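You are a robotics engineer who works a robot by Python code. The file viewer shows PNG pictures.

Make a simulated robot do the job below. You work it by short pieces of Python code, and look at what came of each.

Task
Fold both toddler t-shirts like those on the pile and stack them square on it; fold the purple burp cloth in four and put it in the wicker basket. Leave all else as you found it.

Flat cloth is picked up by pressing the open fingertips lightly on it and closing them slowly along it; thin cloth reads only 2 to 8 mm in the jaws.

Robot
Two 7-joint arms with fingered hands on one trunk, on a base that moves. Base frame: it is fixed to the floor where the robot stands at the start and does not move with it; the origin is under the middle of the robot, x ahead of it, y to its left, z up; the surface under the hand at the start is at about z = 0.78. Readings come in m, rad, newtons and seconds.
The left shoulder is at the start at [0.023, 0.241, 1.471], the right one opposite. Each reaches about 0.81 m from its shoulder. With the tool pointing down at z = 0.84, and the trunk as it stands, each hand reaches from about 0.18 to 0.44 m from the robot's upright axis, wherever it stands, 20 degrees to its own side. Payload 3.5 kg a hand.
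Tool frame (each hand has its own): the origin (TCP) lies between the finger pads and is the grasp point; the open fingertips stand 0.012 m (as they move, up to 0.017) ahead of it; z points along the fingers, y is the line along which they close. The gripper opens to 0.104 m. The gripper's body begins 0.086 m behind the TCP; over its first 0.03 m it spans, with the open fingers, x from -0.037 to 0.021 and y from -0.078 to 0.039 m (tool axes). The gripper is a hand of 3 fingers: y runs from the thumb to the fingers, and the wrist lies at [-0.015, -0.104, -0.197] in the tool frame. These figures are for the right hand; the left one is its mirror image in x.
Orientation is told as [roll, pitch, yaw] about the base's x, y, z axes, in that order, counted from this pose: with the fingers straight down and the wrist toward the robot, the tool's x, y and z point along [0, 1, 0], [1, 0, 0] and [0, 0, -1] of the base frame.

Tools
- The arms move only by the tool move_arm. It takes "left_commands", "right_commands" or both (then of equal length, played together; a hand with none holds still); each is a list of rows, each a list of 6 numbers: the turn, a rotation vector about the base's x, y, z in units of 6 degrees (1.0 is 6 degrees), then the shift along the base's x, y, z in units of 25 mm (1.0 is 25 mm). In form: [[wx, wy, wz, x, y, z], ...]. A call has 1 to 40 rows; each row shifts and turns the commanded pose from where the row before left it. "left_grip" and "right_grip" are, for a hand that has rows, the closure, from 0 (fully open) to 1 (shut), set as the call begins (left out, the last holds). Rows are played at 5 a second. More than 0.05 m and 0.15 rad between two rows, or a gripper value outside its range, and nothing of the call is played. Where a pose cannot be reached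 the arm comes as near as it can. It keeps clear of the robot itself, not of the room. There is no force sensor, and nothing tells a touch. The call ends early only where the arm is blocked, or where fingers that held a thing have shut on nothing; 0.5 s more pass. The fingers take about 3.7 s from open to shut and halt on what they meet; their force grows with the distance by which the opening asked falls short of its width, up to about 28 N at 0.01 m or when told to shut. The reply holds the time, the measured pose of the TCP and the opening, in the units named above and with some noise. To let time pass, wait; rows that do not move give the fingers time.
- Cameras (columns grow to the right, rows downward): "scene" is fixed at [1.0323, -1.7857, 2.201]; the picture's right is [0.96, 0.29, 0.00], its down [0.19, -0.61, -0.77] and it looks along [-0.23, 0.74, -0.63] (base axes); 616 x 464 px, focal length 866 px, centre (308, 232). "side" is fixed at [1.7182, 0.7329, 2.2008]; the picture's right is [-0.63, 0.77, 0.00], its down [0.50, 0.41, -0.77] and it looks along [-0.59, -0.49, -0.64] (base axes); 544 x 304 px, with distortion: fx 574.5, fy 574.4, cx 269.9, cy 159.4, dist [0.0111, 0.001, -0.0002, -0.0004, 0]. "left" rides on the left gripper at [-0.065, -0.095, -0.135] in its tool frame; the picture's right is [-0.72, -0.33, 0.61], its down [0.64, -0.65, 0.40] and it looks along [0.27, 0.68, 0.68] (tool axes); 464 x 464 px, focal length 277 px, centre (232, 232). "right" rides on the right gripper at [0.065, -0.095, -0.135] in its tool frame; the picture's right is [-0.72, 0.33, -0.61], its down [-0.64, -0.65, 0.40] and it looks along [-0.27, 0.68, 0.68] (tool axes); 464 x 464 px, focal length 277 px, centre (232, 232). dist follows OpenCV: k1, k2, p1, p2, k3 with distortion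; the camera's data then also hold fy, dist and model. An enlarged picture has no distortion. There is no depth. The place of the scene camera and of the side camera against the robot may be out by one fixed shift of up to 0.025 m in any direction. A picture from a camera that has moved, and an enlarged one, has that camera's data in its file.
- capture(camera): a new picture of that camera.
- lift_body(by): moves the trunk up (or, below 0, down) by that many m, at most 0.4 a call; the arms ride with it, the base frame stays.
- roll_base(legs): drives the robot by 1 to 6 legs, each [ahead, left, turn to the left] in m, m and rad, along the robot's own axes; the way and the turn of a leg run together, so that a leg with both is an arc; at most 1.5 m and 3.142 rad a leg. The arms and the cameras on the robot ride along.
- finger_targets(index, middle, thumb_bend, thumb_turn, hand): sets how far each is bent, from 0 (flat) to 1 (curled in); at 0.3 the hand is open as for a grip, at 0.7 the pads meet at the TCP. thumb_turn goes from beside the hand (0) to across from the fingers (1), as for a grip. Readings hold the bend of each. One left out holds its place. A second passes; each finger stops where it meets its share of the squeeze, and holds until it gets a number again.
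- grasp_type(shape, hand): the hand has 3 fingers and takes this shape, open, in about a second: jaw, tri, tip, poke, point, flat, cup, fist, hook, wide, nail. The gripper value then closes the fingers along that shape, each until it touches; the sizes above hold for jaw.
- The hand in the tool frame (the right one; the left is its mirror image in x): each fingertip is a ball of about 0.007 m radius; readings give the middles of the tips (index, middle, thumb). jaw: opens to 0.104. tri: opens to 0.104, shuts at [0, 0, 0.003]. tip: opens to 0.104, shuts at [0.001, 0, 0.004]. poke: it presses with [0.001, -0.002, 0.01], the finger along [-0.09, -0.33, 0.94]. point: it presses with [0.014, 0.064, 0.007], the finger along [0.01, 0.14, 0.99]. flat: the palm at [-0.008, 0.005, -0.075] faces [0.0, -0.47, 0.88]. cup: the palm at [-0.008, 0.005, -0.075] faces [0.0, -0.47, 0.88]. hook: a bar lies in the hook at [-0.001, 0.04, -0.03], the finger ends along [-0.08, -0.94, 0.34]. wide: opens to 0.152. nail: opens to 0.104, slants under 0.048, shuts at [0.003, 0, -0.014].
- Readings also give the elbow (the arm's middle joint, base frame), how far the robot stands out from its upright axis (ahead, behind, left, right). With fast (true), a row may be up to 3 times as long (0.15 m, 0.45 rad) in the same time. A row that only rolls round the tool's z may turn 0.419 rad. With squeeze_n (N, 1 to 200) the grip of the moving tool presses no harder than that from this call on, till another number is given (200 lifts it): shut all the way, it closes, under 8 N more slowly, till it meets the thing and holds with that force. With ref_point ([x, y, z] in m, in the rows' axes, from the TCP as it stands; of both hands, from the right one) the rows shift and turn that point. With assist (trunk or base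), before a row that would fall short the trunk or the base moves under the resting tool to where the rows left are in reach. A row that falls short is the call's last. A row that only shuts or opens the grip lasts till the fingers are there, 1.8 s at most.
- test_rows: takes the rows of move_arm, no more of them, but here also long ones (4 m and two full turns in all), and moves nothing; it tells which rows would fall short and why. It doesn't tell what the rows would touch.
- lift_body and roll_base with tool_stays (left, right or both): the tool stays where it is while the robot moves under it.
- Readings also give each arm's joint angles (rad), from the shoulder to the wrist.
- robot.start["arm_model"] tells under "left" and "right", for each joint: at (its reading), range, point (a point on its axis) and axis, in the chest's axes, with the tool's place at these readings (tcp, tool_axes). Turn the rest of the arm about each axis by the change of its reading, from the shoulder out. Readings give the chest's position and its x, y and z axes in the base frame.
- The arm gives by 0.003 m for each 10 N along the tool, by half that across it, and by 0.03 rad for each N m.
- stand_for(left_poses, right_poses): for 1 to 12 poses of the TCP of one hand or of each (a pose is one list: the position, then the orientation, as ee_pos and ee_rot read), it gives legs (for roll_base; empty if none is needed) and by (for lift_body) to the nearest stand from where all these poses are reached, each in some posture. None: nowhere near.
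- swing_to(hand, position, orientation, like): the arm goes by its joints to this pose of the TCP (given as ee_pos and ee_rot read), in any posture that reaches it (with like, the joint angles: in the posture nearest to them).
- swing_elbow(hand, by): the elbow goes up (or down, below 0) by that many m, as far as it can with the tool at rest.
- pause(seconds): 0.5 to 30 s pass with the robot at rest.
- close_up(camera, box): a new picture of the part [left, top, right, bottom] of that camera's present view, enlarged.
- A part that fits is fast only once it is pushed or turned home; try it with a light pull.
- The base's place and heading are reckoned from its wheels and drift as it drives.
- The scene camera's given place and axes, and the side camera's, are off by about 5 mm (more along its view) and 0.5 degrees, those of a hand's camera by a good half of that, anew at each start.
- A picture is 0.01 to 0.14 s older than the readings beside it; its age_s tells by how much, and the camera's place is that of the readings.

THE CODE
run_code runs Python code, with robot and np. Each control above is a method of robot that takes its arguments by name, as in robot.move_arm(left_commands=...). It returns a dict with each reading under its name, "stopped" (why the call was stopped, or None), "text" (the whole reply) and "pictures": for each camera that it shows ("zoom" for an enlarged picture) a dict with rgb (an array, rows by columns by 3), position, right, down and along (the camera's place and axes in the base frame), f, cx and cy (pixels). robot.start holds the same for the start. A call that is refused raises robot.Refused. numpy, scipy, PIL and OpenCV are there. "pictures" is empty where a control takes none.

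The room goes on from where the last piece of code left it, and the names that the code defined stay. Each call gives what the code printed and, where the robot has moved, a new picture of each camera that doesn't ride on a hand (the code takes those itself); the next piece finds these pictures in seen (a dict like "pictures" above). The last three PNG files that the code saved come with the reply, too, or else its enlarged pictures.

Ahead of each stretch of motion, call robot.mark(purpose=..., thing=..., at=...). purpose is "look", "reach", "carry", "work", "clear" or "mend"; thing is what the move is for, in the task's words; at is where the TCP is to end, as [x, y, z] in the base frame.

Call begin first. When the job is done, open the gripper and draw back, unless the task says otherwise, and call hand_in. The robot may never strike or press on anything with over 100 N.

Request:
begin()

```text
The code runs in /workdir/runs/start0.
time: 0.0
left_ee_pos: [0.3455, -0.0304, 1.0362]
left_ee_rot: [0.0, 0.0, 0.0]
left_grip_width: 0.1036
left_shape: jaw
left_bend: [0.3, 0.3, 0.3, 0.97]
left_fingertips: [[-0.0061, 0.0584, 0.0032], [0.011, 0.0587, 0.0031], [-0.0002, -0.0584, 0.0023]]
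left_joint angles: [0.136, -0.044, -0.92, 1.773, -0.433, -1.478, 0.885]
left_elbow: [0.078, 0.205, 1.176]
right_ee_pos: [0.417, -0.4102, 1.0291]
right_ee_rot: [0.0, 0.0, 0.0]
right_grip_width: 0.1036
right_shape: jaw
right_bend: [0.3, 0.3, 0.3, 0.97]
right_fingertips: [[0.006, 0.0578, 0.0033], [-0.0105, 0.0594, 0.0031], [-0.0002, -0.059, 0.0019]]
right_joint angles: [-0.063, 0.571, 0.113, 1.723, 0.588, -1.042, -0.012]
right_elbow: [0.034, -0.406, 1.218]
trunk travel left (down, up): [-0.566, 0.189]
robot x, y, heading: [0.0035, -0.0003, 0.002]
stands out: [0.49, 0.24, 0.3, 0.48]
chest position: [0.0033, 0.0, 1.4715]
chest axes: [[1.0, 0.0, -0.0095], [0.0, 1.0, 0.0], [0.0095, 0.0, 1.0]]
at 0 s; pictures: scene, side
```

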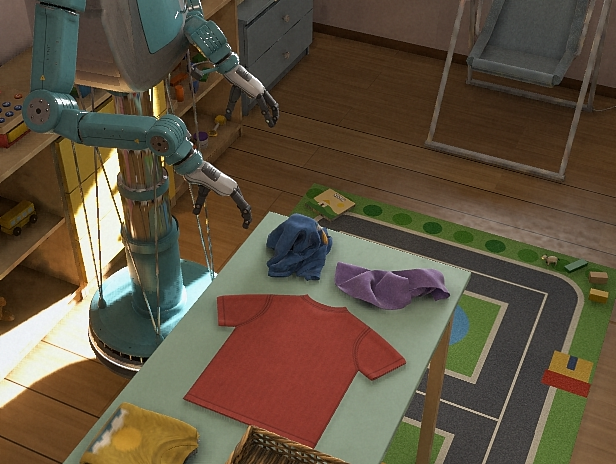

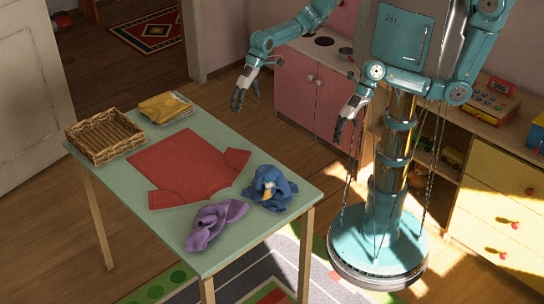

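```python
import numpy as np, json
from PIL import Image
print(robot.start.keys())
for k,v in robot.start.items():
    if k not in('pictures','text'): print(k,v)
for c,p in robot.start['pictures'].items():
    print(c,{k:v for k,v in p.items() if k!='rgb'})
def save(p,name): Image.fromarray(p['rgb']).save(name)
r=robot.close_up(camera='side',box=[50,70,330,290]); z=r['pictures']['zoom']; save(z,'a.png'); print(z['rgb'].shape,{k:v for k,v in z.items() if k!='rgb'})
r=robot.close_up(camera='side',box=[125,80,205,135]); z=r['pictures']['zoom']; save(z,'b.png')
r=robot.close_up(camera='scene',box=[60,385,220,464]); z=r['pictures']['zoom']; save(z,'c.png')
```

```text
dict_keys(['stopped', 'text', 'time', 'left_ee_pos', 'left_ee_rot', 'left_grip_width', 'left_shape', 'left_bend', 'left_fingertips', 'left_joint angles', 'left_elbow', 'right_ee_pos', 'right_ee_rot', 'right_grip_width', 'right_shape', 'right_bend', 'right_fingertips', 'right_joint angles', 'right_elbow', 'trunk travel left (down, up)', 'robot x, y, heading', 'stands out', 'chest position', 'chest axes', 'pictures', 'arm_model'])
stopped None
time 0.0
left_ee_pos [0.3455, -0.0304, 1.0362]
left_ee_rot [0.0, 0.0, 0.0]
left_grip_width 0.1036
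left_shape jaw
left_bend [0.3, 0.3, 0.3, 0.97]
left_fingertips [[-0.0061, 0.0584, 0.0032], [0.011, 0.0587, 0.0031], [-0.0002, -0.0584, 0.0023]]
left_joint angles [0.136, -0.044, -0.92, 1.773, -0.433, -1.478, 0.885]
left_elbow [0.078, 0.205, 1.176]
right_ee_pos [0.417, -0.4102, 1.0291]
right_ee_rot [0.0, 0.0, 0.0]
right_grip_width 0.1036
right_shape jaw
right_bend [0.3, 0.3, 0.3, 0.97]
right_fingertips [[0.006, 0.0578, 0.0033], [-0.0105, 0.0594, 0.0031], [-0.0002, -0.059, 0.0019]]
right_joint angles [-0.063, 0.571, 0.113, 1.723, 0.588, -1.042, -0.012]
right_elbow [0.034, -0.406, 1.218]
trunk travel left (down, up) [-0.566, 0.189]
robot x, y, heading [0.0035, -0.0003, 0.002]
stands out [0.49, 0.24, 0.3, 0.48]
chest position [0.0033, 0.0, 1.4715]
chest axes [[1.0, 0.0, -0.0095], [0.0, 1.0, 0.0], [0.0095, 0.0, 1.0]]
arm_model {'left': {'at': [0.13526, -0.04276, -0.92014, 1.77238, -0.43354, -1.47917, 0.88488], 'range': [[-1.15192, 2.96706], [-0.40143, 2.56563], [-2.56563, 2.56563], [0.03491, 2.51327], [-2.86234, 2.86234], [-2.00713, 2.00713], [-3.00197, 3.00197]], 'point': [[0.02, 0.1735, 0.0], [0.02, 0.2405, 0.0], [0.0322, 0.2366, -0.0896], [0.0778, 0.2048, -0.2953], [0.1346, 0.1304, -0.2947], [0.2399, -0.0154, -0.2358], [0.2734, -0.0154, -0.2794]], 'axis': [[0.0, -1.0, 0.0], [0.9909, 0.0, 0.1349], [-0.1348, 0.0428, 0.99], [-0.7919, -0.6052, -0.0816], [-0.5566, 0.7703, -0.3114], [-0.613, -0.6337, -0.4718], [-0.6094, -0.0009, 0.7929]], 'slides': [False, False, False, False, False, False, False], 'tcp': [0.3462, -0.0304, -0.432], 'tool_axes': [[-0.0008, 1.0, 0.0005], [1.0, 0.0008, 0.0095], [0.0095, 0.0005, -1.0]]}, 'right': {'at': [-0.06318, 0.57142, 0.11275, 1.72316, 0.58748, -1.04196, -0.01274], 'range': [[-1.15192, 2.96706], [-0.40143, 2.56563], [-2.56563, 2.56563], [0.03491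, 2.51327], [-2.86234, 2.86234], [-2.00713, 2.00713], [-3.00197, 3.00197]], 'point': [[0.02, -0.1735, 0.0], [0.02, -0.2405, 0.0], [0.0152, -0.2895, -0.076], [0.0326, -0.4063, -0.2532], [0.1238, -0.4231, -0.2659], [0.3116, -0.4253, -0.2422], [0.3451, -0.4253, -0.2858]], 'axis': [[0.0, -1.0, 0.0], [-0.998, 0.0, 0.0631], [-0.0531, -0.5408, -0.8395], [-0.0783, -0.8358, 0.5434], [0.992, -0.0114, 0.1254], [-0.0105, -0.9999, -0.0078], [0.6088, -0.0002, -0.7933]], 'slides': [False, False, False, False, False, False, False], 'tcp': [0.4178, -0.4102, -0.4385], 'tool_axes': [[0.0003, 1.0, 0.0], [1.0, -0.0003, 0.0088], [0.0088, 0.0, -1.0]]}}
scene {'position': array([ 1.0323, -1.7857,  2.201 ]), 'right': array([0.9562, 0.2928, 0.    ]), 'down': array([ 0.1857, -0.6066, -0.773 ]), 'along': array([-0.2263,  0.7392, -0.6344]), 'f': 865.8, 'cx': 308.0, 'cy': 232.0, 'age_s': 0.047}
right {'position': array([ 0.3215, -0.3463,  1.1639]), 'right': array([ 0.3276, -0.7199,  0.6119]), 'down': array([-0.6533, -0.6405, -0.4037]), 'along': array([ 0.6825, -0.2675, -0.6801]), 'f': 277.3, 'cx': 232.0, 'cy': 232.0, 'age_s': 0.018}
left {'position': array([ 0.2506, -0.0956,  1.1716]), 'right': array([-0.3259, -0.7187, -0.6142]), 'down': array([-0.6542,  0.6404, -0.4023]), 'along': array([ 0.6825,  0.2708, -0.6789]), 'f': 277.3, 'cx': 232.0, 'cy': 232.0, 'age_s': 0.035}
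side {'position': array([1.7182, 0.7329, 2.2008]), 'right': array([-0.6332,  0.774 ,  0.    ]), 'down': array([ 0.497 ,  0.4066, -0.7666]), 'along': array([-0.5934, -0.4854, -0.6421]), 'f': 574.5, 'cx': 269.9, 'cy': 159.4, 'fy': 574.4, 'dist': array([ 0.0111,  0.001 , -0.0002, -0.0004,  0.    ]), 'model': 'radial', 'age_s': 0.044}
(307, 544, 3) {'position': array([1.7182, 0.7329, 2.2008]), 'right': array([-0.6332,  0.774 ,  0.    ]), 'down': array([ 0.497 ,  0.4066, -0.7666]), 'along': array([-0.5934, -0.4854, -0.6421]), 'f': 802.3, 'cx': 383.2, 'cy': 124.7, 'age_s': 0.044}
at 0 s; pictures: a.png, b.png, c.png
```

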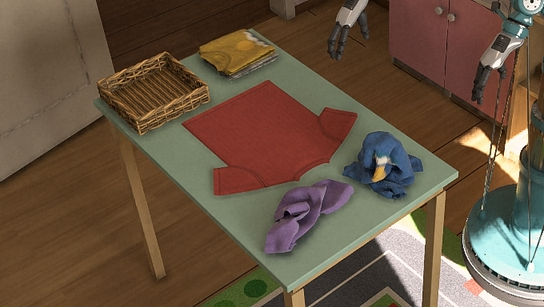

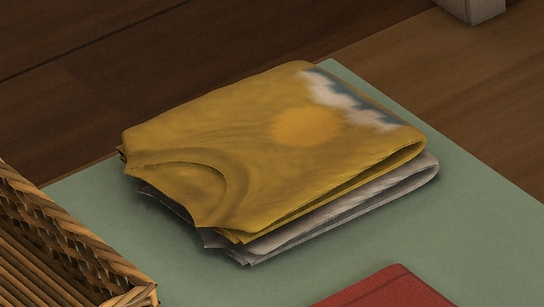

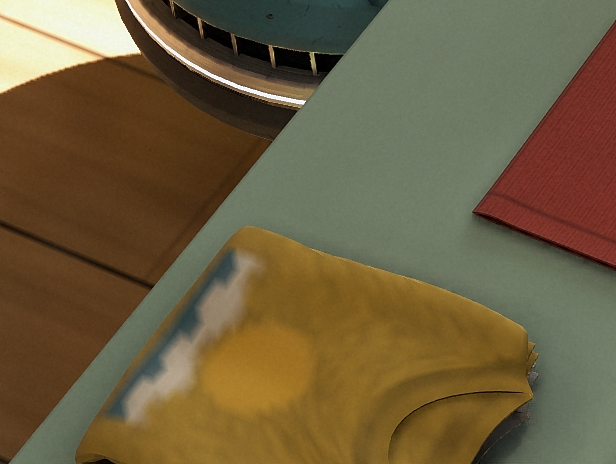

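```python
import cv2
def proj(p,P):
    P=np.asarray(P,float); d=P-p['position']
    x=d@p['right']; y=d@p['down']; z=d@p['along']
    u=x/z; v=y/z
    if 'dist' in p and p['dist'] is not None:
        k1,k2,p1,p2,k3=p['dist']; r2=u*u+v*v; k=1+k1*r2+k2*r2*r2+k3*r2**3
        u,v=u*k+2*p1*u*v+p2*(r2+2*u*u), v*k+p1*(r2+2*v*v)+2*p2*u*v
    return np.stack([p['cx']+p['f']*u,p['cy']+p.get('fy',p['f'])*v],-1)
def ray(p,u,v):
    d=p['along']+p['right']*(u-p['cx'])/p['f']+p['down']*(v-p['cy'])/p.get('fy',p['f'])
    return d/np.linalg.norm(d)
def onz(p,u,v,z=0.78):
    d=ray(p,u,v); return p['position']+d*(z-p['position'][2])/d[2]
def tri(*obs):
    A=np.zeros((3,3));b=np.zeros(3)
    for p,u,v in obs:
        d=ray(p,u,v);M=np.eye(3)-np.outer(d,d);A+=M;b+=M@p['position']
    X=np.linalg.solve(A,b)
    return X,[np.linalg.norm(np.cross(X-p['position'],ray(p,u,v))) for p,u,v in obs]
def top(p,xr=(0.25,1.05),yr=(-1.15,0.15),z=0.78,s=800,grid=0.1):
    # picture: up = +x, left = +y
    W=int((yr[1]-yr[0])*s);H=int((xr[1]-xr[0])*s)
    cc,rr=np.meshgrid(np.arange(W),np.arange(H))
    P=np.stack([xr[1]-rr/s,yr[1]-cc/s,np.full(cc.shape,z)],-1)
    uv=(proj(p,P)-0.5).astype(np.float32)
    im=cv2.remap(p['rgb'],uv[...,0],uv[...,1],cv2.INTER_CUBIC)
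    im[((P-p['position'])@p['along'])<0.01]=0
    im=np.ascontiguousarray(im)
    if grid:
        ov=im.copy()
        for x in np.arange(np.ceil(xr[0]/grid)*grid,xr[1],grid):
            r=int(round((xr[1]-x)*s)); cv2.line(ov,(0,r),(W,r),(255,255,255),1)
        for y in np.arange(np.ceil(yr[0]/grid)*grid,yr[1],grid):
            c=int(round((yr[1]-y)*s)); cv2.line(ov,(c,0),(c,H),(255,255,255),1)
        im=cv2.addWeighted(ov,0.25,im,0.75,0)
        for x in np.arange(np.ceil(xr[0]/grid)*grid,xr[1],grid):
            r=int(round((xr[1]-x)*s)); cv2.putText(im,'%.2f'%x,(2,r-2),0,0.4,(255,255,0),1)
        for y in np.arange(np.ceil(yr[0]/grid)*grid,yr[1],grid):
            c=int(round((yr[1]-y)*s)); cv2.putText(im,'%.2f'%y,(c+2,12),0,0.4,(255,255,0),1)
    return im
def sv(im,n): Image.fromarray(im).save(n)
def zoom(cam,box): return robot.close_up(camera=cam,box=list(box))['pictures']['zoom']
S0=robot.start['pictures']
sv(top(S0['scene']),'a.png'); sv(top(S0['side']),'b.png')
sv(np.hstack([S0['left']['rgb'],S0['right']['rgb']]),'c.png')
```

```text
at 0 s; pictures: a.png, b.png, c.png
```

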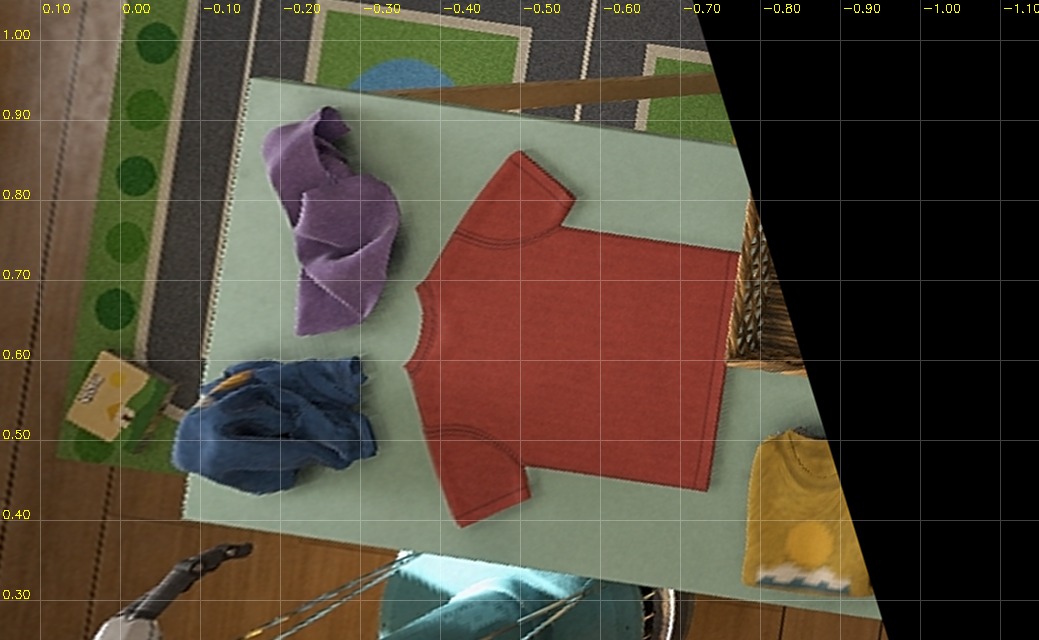

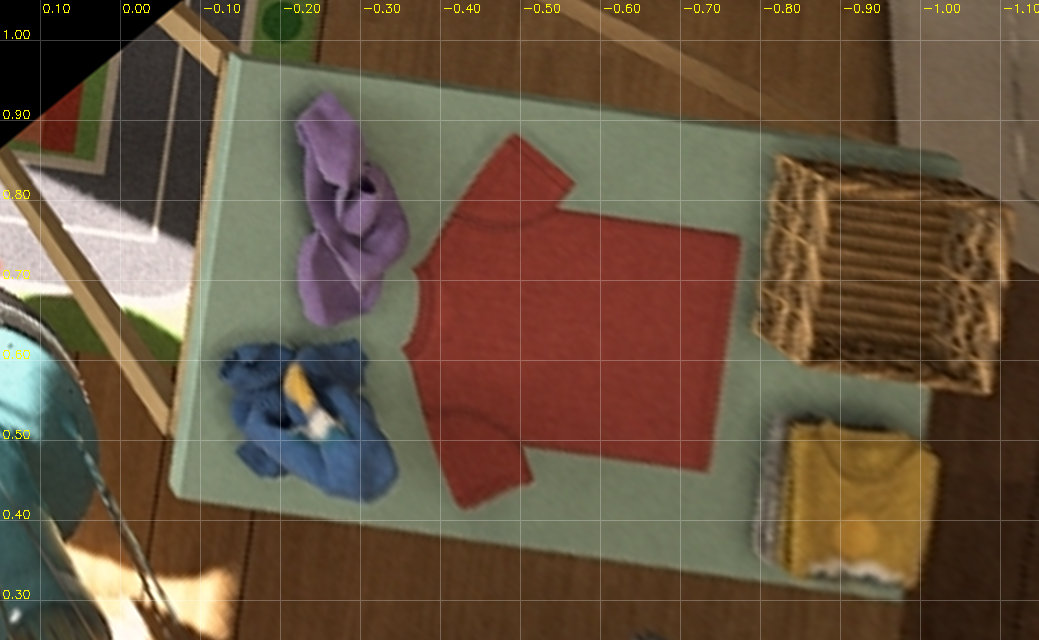

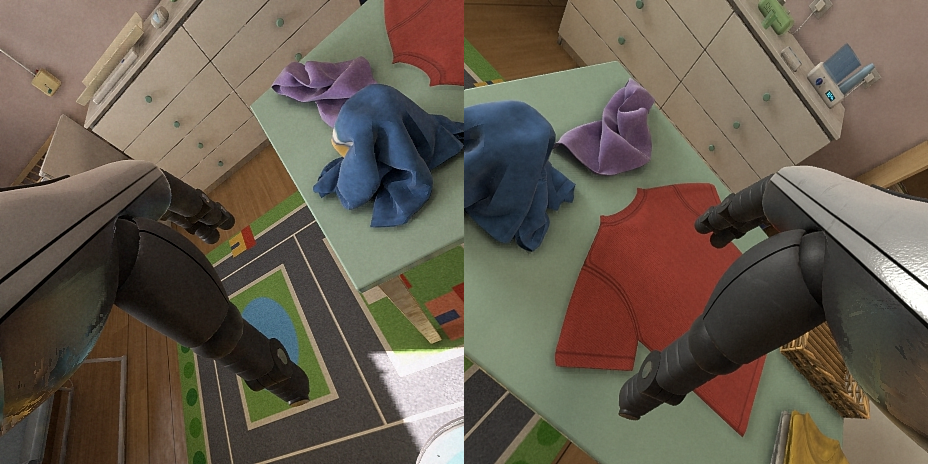

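```python
sv(top(S0['right']),'a.png'); sv(top(S0['left']),'b.png')
z=zoom('right',[0,40,330,464]); save(z,'c.png'); ZR=z; print(z['rgb'].shape)
```

```text
(464, 464, 3)
at 0 s; pictures: a.png, b.png, c.png
```

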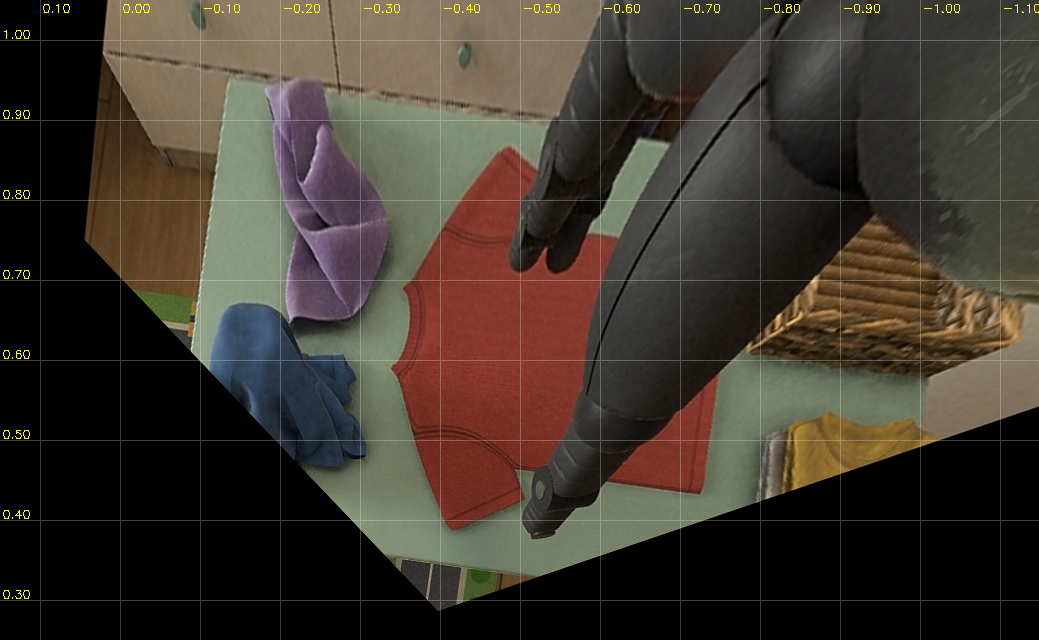

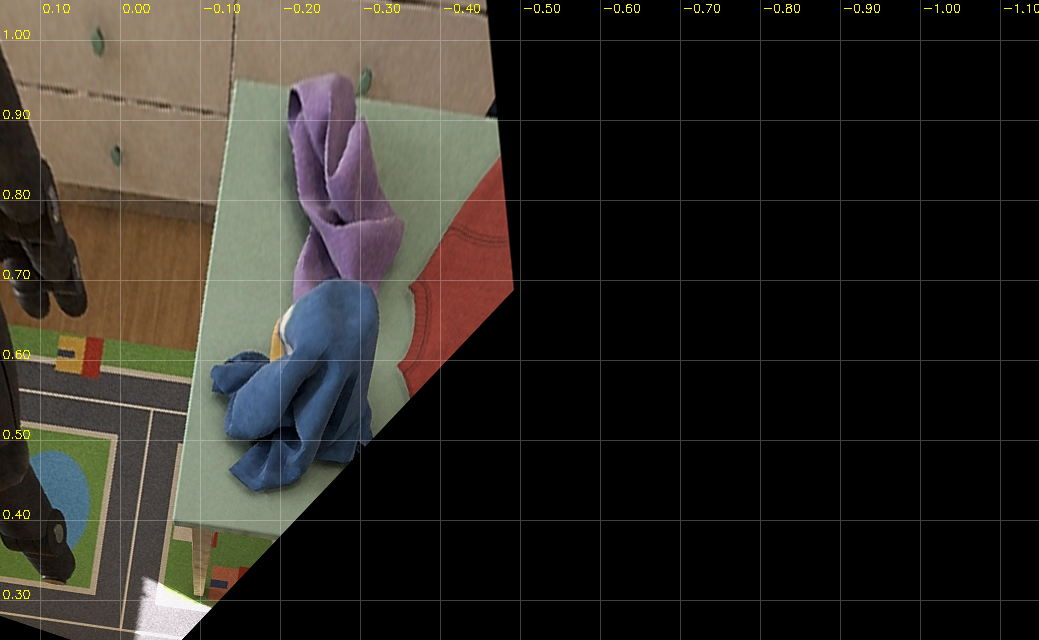

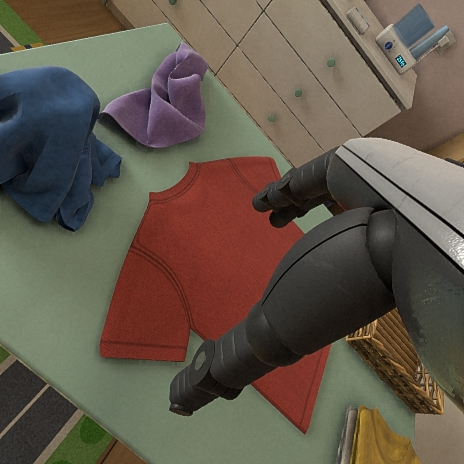

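```python
a=zoom('scene',[245,200,355,290]); b=zoom('side',[230,155,320,220]); c=zoom('left',[300,70,464,234]); d=zoom('right',[0,95,160,255])
def mosaic(ims,cols=2):
    ims=[i['rgb'] if isinstance(i,dict) else i for i in ims]
    h=max(i.shape[0] for i in ims); w=max(i.shape[1] for i in ims)
    rows=(len(ims)+cols-1)//cols
    M=np.zeros((rows*h,cols*w,3),np.uint8)
    for k,i in enumerate(ims): M[(k//cols)*h:(k//cols)*h+i.shape[0],(k%cols)*w:(k%cols)*w+i.shape[1]]=i
    return M
sv(mosaic([a,b,c,d]),'a.png'); ZB=[a,b,c,d]
a=zoom('scene',[325,235,460,335]); b=zoom('side',[170,190,270,260]); c=zoom('left',[265,25,385,145]); d=zoom('right',[85,70,205,190])
sv(mosaic([a,b,c,d]),'b.png'); ZP=[a,b,c,d]
sv(np.hstack([top(S0['scene'],(-0.9,1.2),(-1.5,0.8),0.0,250,0.2),top(S0['side'],(-0.9,1.2),(-1.5,0.8),0.0,250,0.2)]),'c.png')
```

```text
at 0 s; pictures: a.png, b.png, c.png
```

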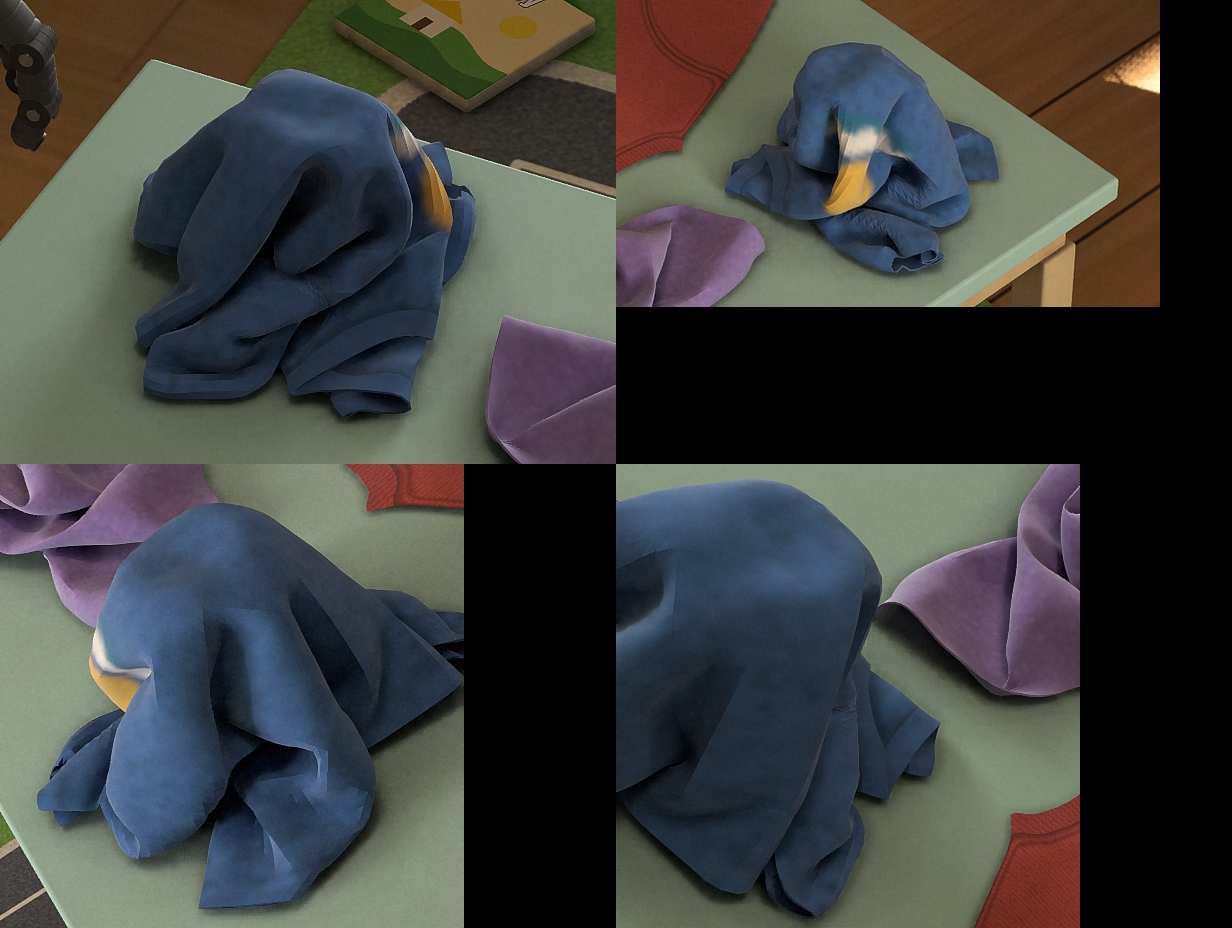

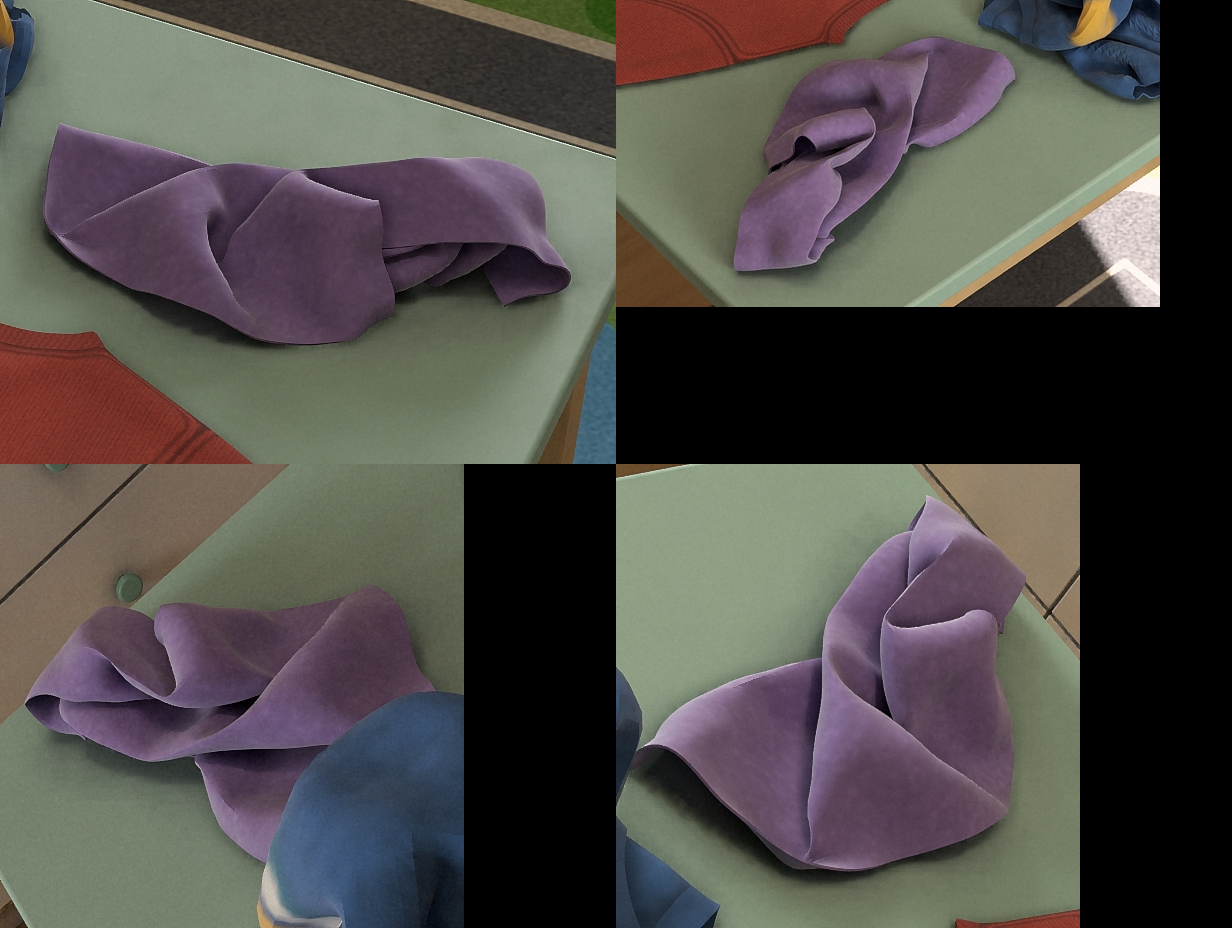

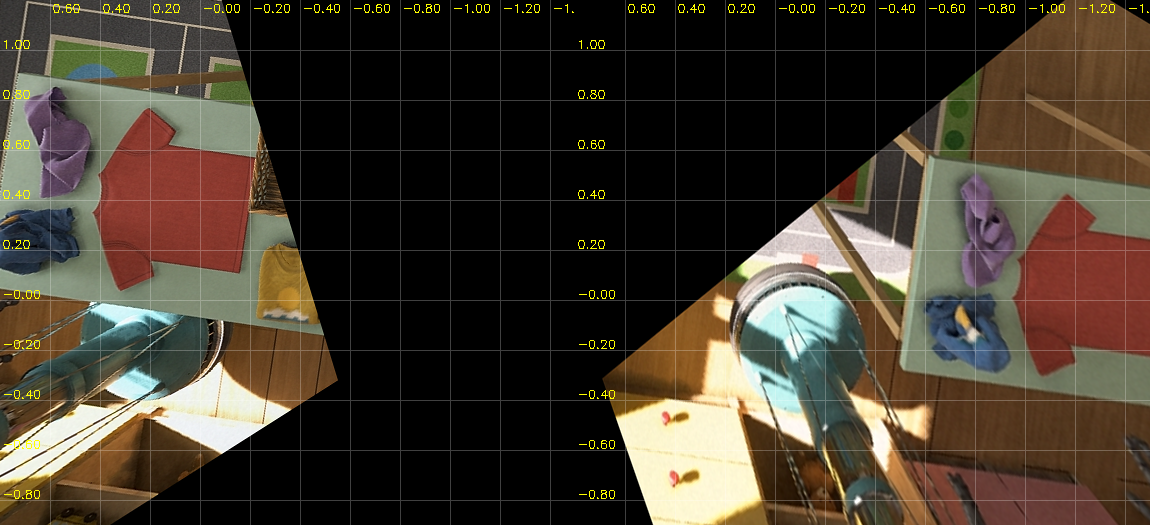

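```python
a=zoom('scene',[275,275,378,352]); b=zoom('scene',[170,370,273,447]); c=zoom('right',[110,170,190,250]); d=zoom('right',[290,384,370,464])
sv(mosaic([a,b,c,d]),'a.png')
a=zoom('side',[120,78,211,129]); b=zoom('scene',[70,387,173,464]);c=zoom('scene',[120,387,223,464]); d=zoom('side',[55,100,160,170])
sv(mosaic([a,b,c,d]),'b.png'); ZPile=[a,b,c,d]
print(robot.start['text'][:100])
```

```text
time: 0.0
left_ee_pos: [0.3455, -0.0304, 1.0362]
left_ee_rot: [0.0, 0.0, 0.0]
left_grip_width: 0.103
at 0 s; pictures: a.png, b.png
```

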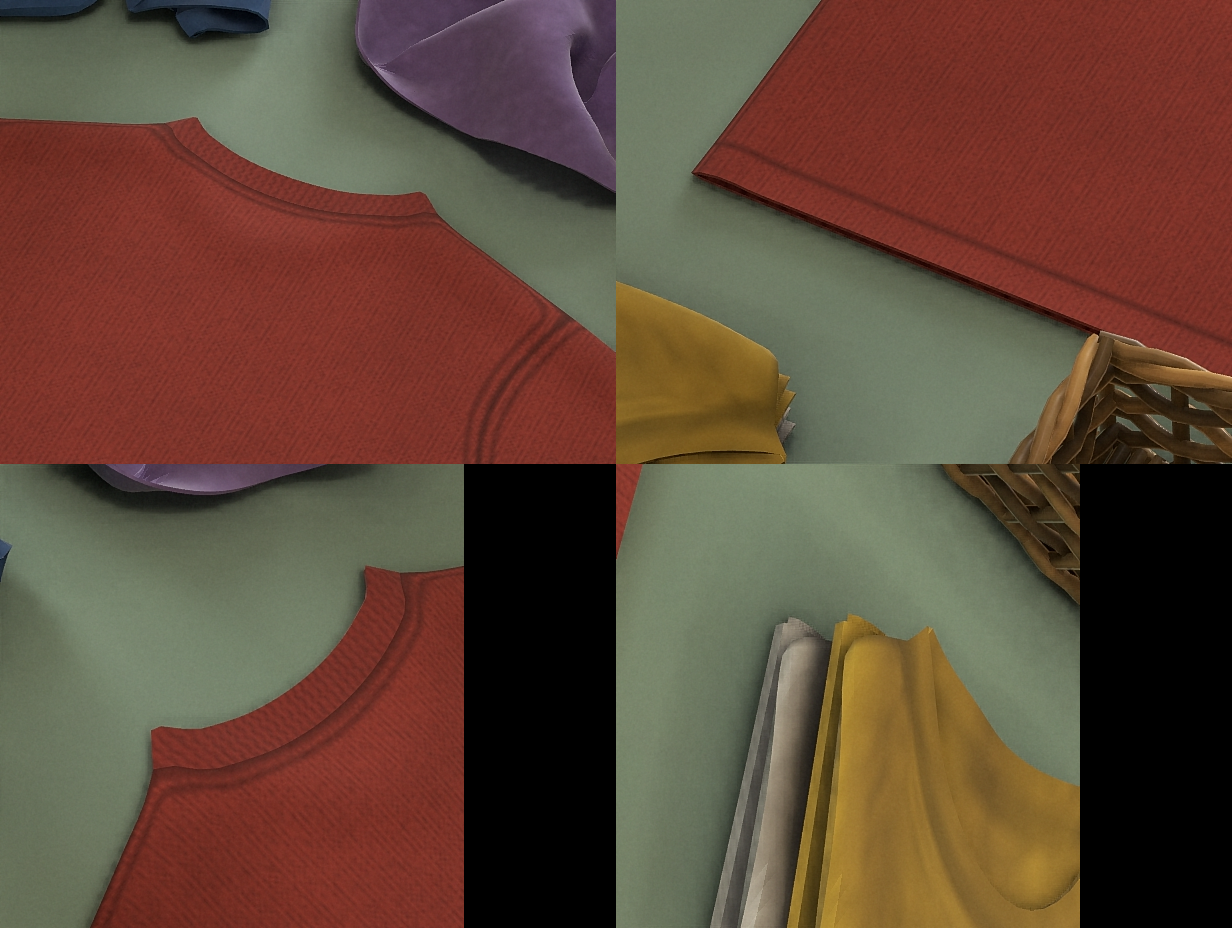

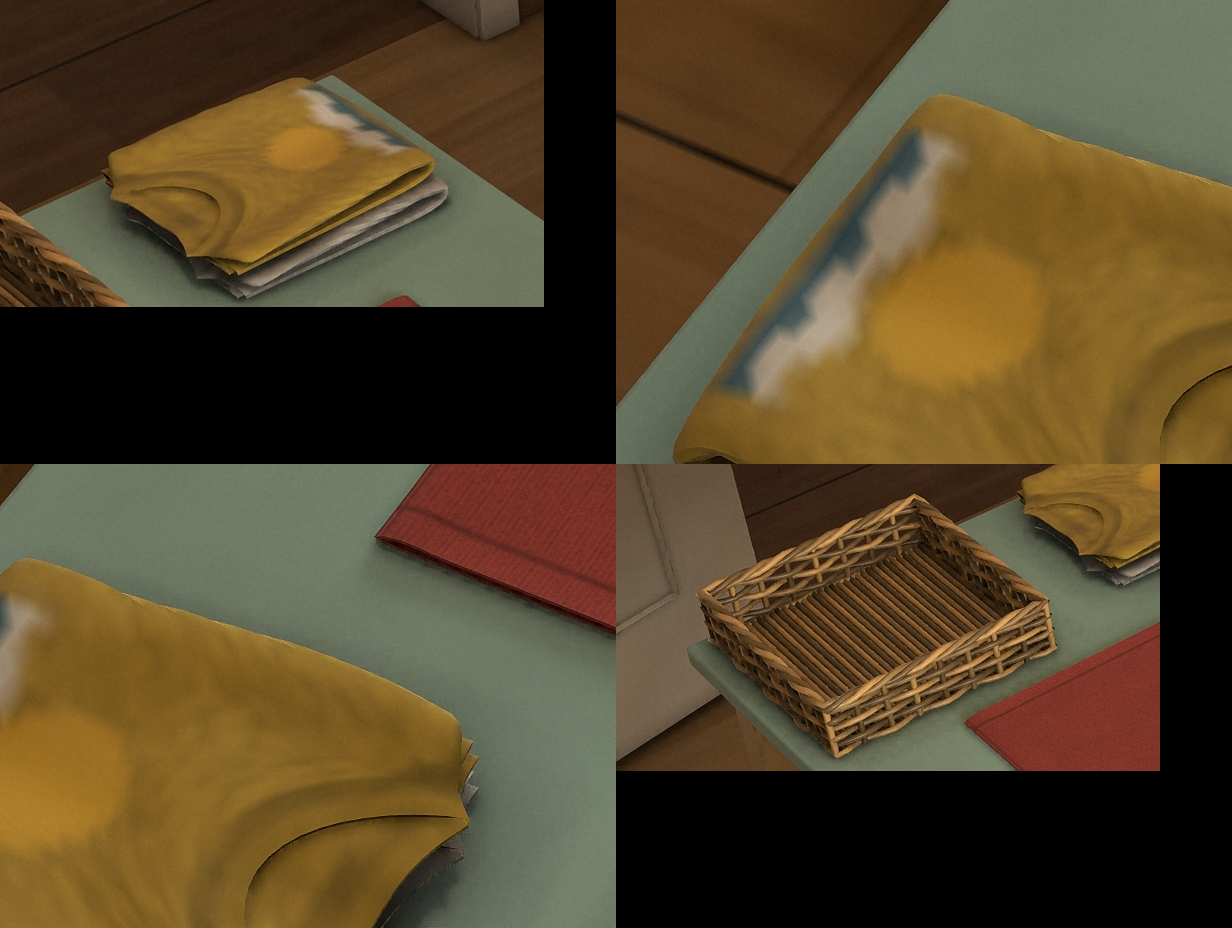

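```python
def marks(p,Ps,half=12,cam=None):
    out=[]
    for P in Ps:
        u,v=proj(p,P)
        out.append((u,v))
    return out
guess={'N1':(0.59,-0.34),'N2':(0.69,-0.355),'H1':(0.434,-0.725),'H2':(0.735,-0.765),'S1a':(0.388,-0.415),'S1b':(0.428,-0.505),'S2a':(0.866,-0.487),'S2b':(0.805,-0.56),'T1':(0.398,-0.068),'T2':(0.95,-0.14)}
def redmask(rgb):
    r,g,b=[rgb[...,i].astype(float) for i in range(3)]
    return ((r-g)/(r+g+1)>0.2)&(r-b>0.35*r)&(g<1.35*b+8)
off={'scene':(0,-0.01),'side':(0.023,-0.008),'right':(0,0),'left':(0,-0.005)}
crops={}
for cam in ['scene','side','right','left']:
    p=S0[cam]; H,W=p['rgb'].shape[:2]; tiles=[]
    for k,g in guess.items():
        u,v=proj(p,[g[0]+off[cam][0],g[1]+off[cam][1],0.78])
        if not(3<u<W-3 and 3<v<H-3): continue
        w=W/6;h=H/6
        l=min(max(u-w/2,0),W-w);t=min(max(v-h/2,0),H-h)
        z=zoom(cam,[int(l),int(t),int(l+w),int(t+h)])
        uu,vv=proj(z,[g[0]+off[cam][0],g[1]+off[cam][1],0.78])
        x0=int(min(max(uu-75,0),z['rgb'].shape[1]-150));y0=int(min(max(vv-75,0),z['rgb'].shape[0]-150))
        t=cv2.resize(z['rgb'][y0:y0+150,x0:x0+150],(300,300),interpolation=cv2.INTER_CUBIC)
        cv2.putText(t,cam+k,(2,14),0,0.5,(255,255,0),1)
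        crops[(cam,k)]=(z,x0,y0,t)
ks=[k for k in crops if k[0]=='scene'];print(ks); sv(mosaic([crops[k][3] for k in ks],4),'a.png')
ks=[k for k in crops if k[0]=='side'];print(ks); sv(mosaic([crops[k][3] for k in ks],4),'b.png')
ks=[k for k in crops if k[0] in('right','left')];print(ks); sv(mosaic([crops[k][3] for k in ks],4),'c.png')
```

```text
[('scene', 'N1'), ('scene', 'N2'), ('scene', 'H1'), ('scene', 'H2'), ('scene', 'S1a'), ('scene', 'S1b'), ('scene', 'S2a'), ('scene', 'S2b'), ('scene', 'T1'), ('scene', 'T2')]
[('side', 'N1'), ('side', 'N2'), ('side', 'H1'), ('side', 'H2'), ('side', 'S1a'), ('side', 'S1b'), ('side', 'S2a'), ('side', 'S2b'), ('side', 'T1'), ('side', 'T2')]
[('right', 'N1'), ('right', 'N2'), ('right', 'H1'), ('right', 'H2'), ('right', 'S1a'), ('right', 'S1b'), ('right', 'S2a'), ('right', 'S2b'), ('right', 'T2'), ('left', 'N1'), ('left', 'N2'), ('left', 'T1'), ('left', 'T2')]
at 0 s; pictures: a.png, b.png, c.png
```

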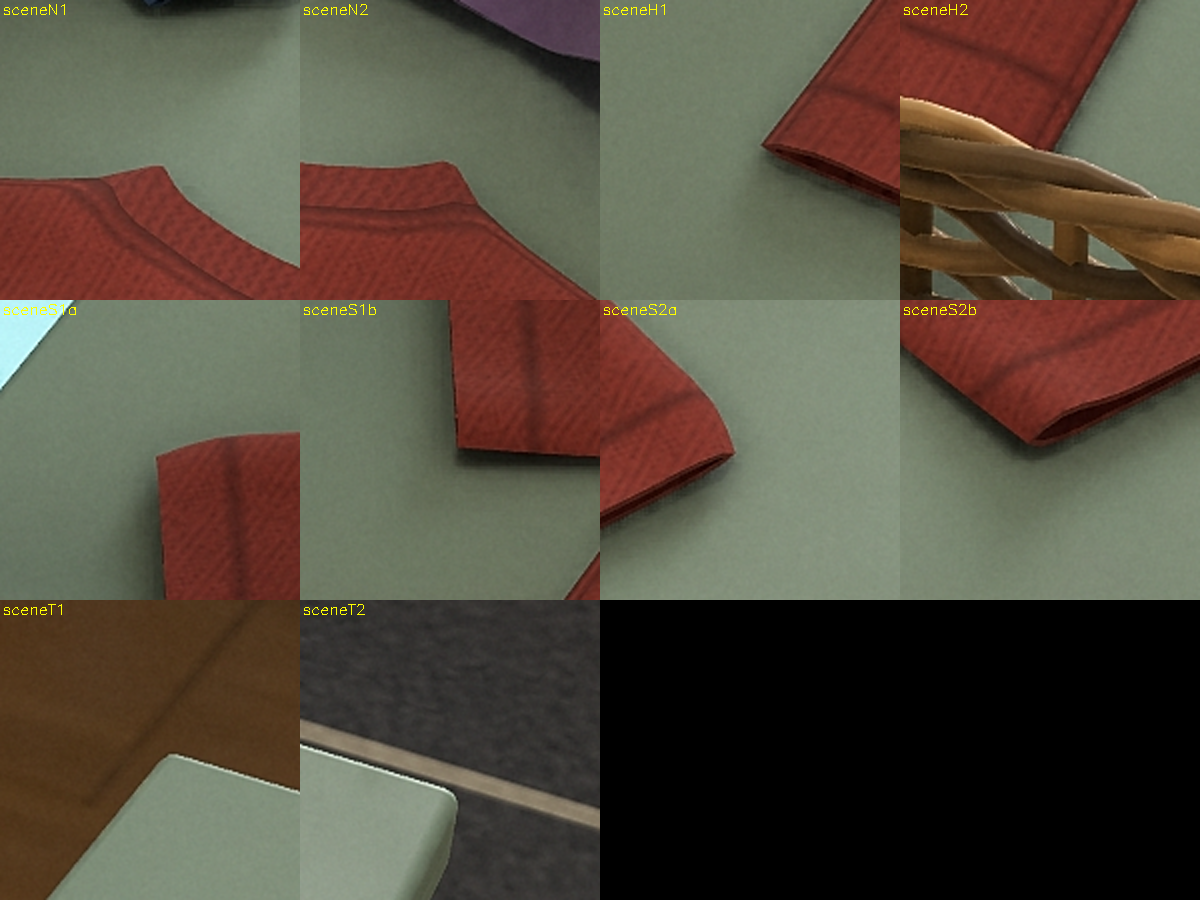

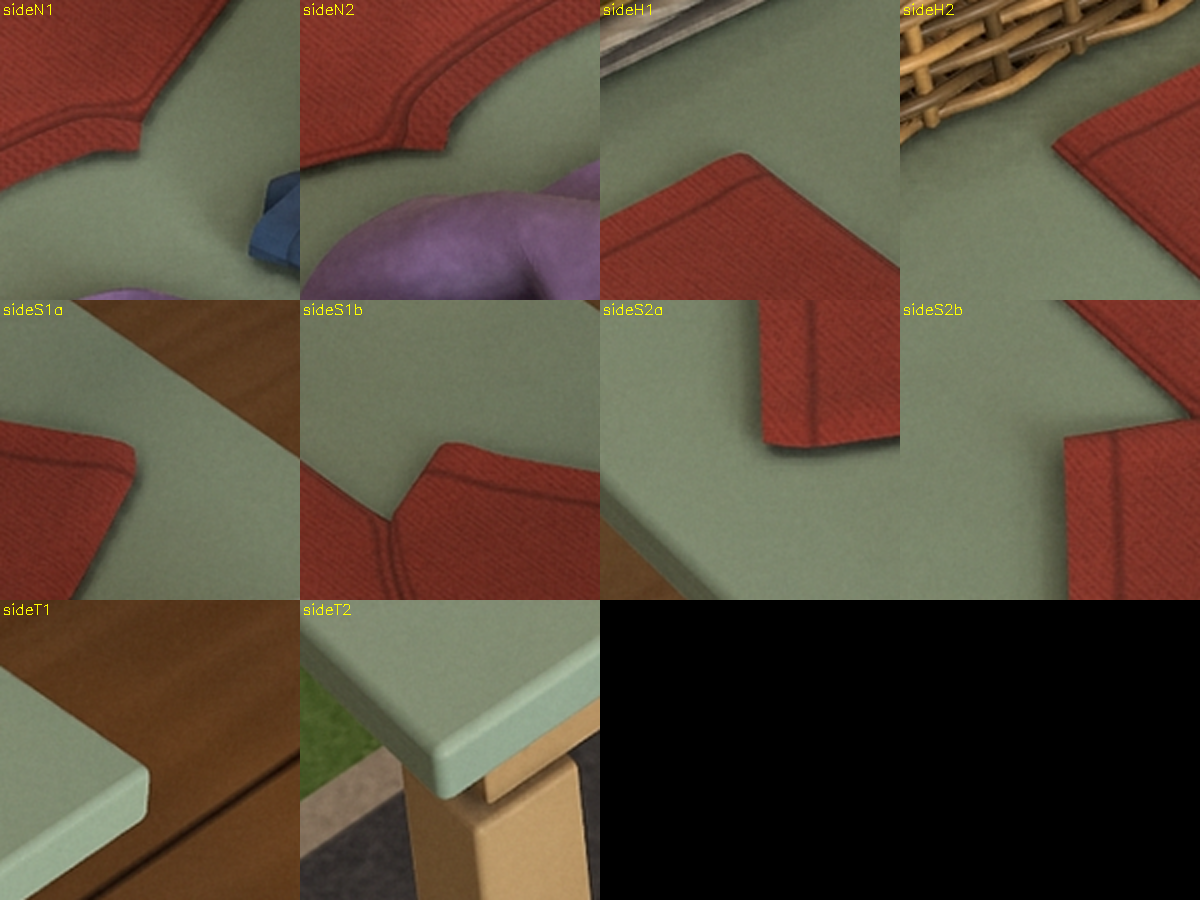

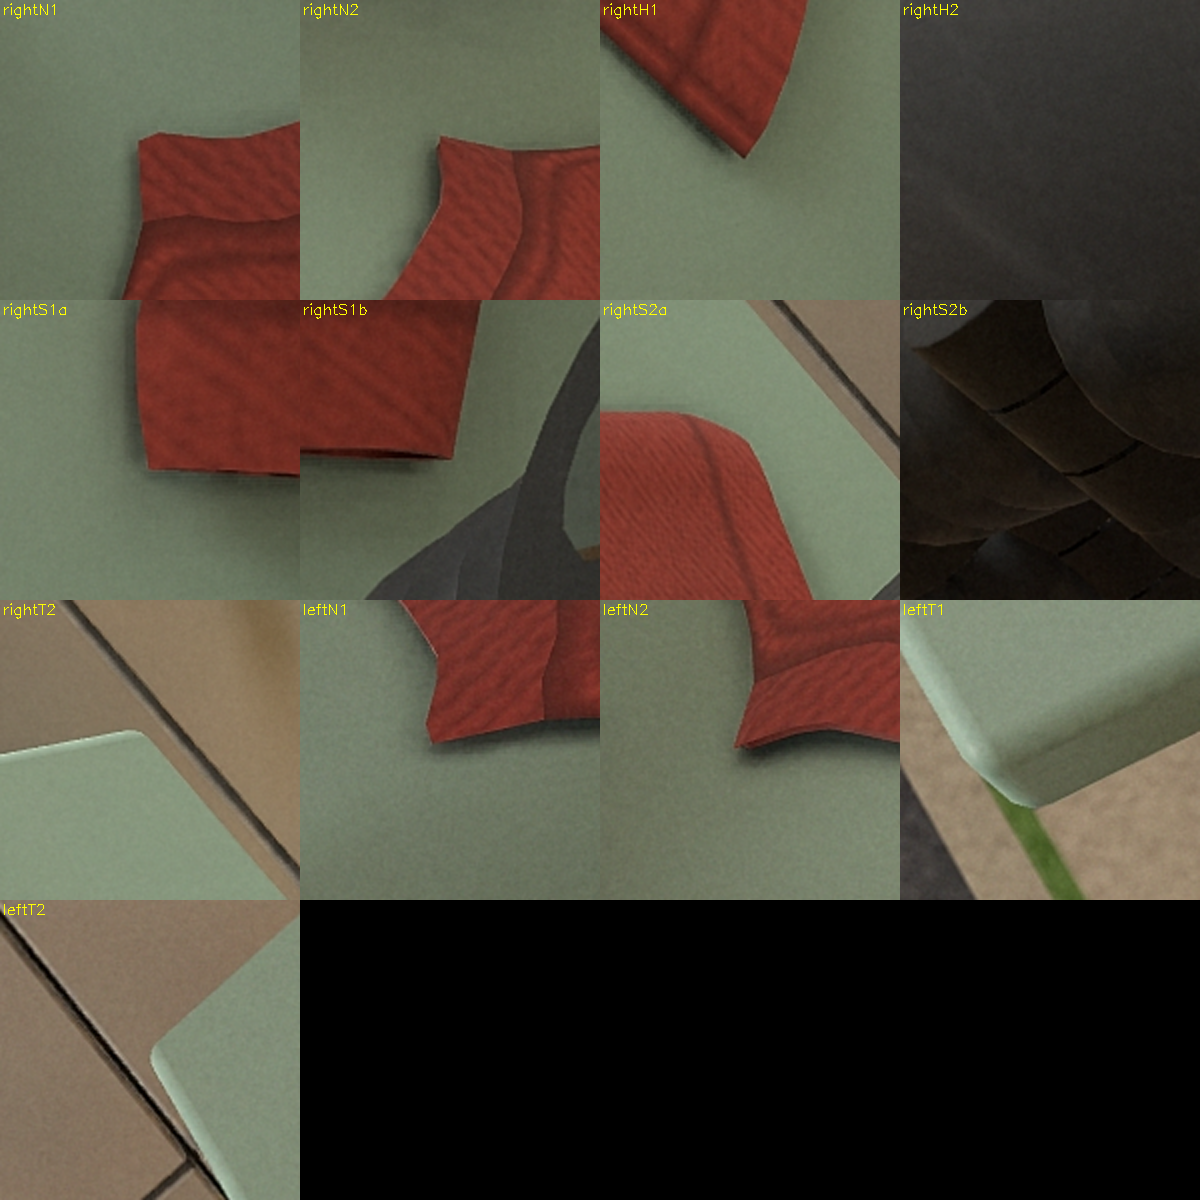

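```python
from scipy.spatial.transform import Rotation as Rot
R0=np.array([[0,1,0],[1,0,0],[0,0,-1]],float).T
def Rof(rpy): return Rot.from_euler('xyz',rpy).as_matrix()@R0
def rpyof(R): return Rot.from_matrix(R@R0.T).as_euler('xyz')
def tips(st,h): return np.array(st[h+'_ee_pos'])+np.array(st[h+'_fingertips'])@Rof(st[h+'_ee_rot']).T
st=robot.start
tl=[];ZT={}
for cam in ['scene','side']:
    p=S0[cam];H,W=p['rgb'].shape[:2]
    for h in ['left','right']:
        T=tips(st,h); u,v=proj(p,T.mean(0)); w=W/6;hh=H/6
        z=zoom(cam,[int(u-w/2),int(v-hh/2-4),int(u+w/2),int(v+hh/2-4)]); im=z['rgb'].copy(); im=np.clip(im.astype(float)*1.8,0,255).astype(np.uint8)
        for t in T:
            uu,vv=proj(z,t); cv2.circle(im,(int(uu),int(vv)),int(0.007*z['f']/np.linalg.norm(t-z['position'])),(0,255,0),1); print(cam,h,round(uu),round(vv))
        tl.append(im);ZT[(cam,h)]=z
sv(mosaic(tl),'a.png')
```

```text
scene left 393 283
scene left 406 263
scene left 139 232
scene right 416 267
scene right 405 294
scene right 115 217
side left 223 210
side left 249 223
side left 346 116
side right 244 216
side right 221 207
side right 361 126
at 0 s; pictures: a.png
```

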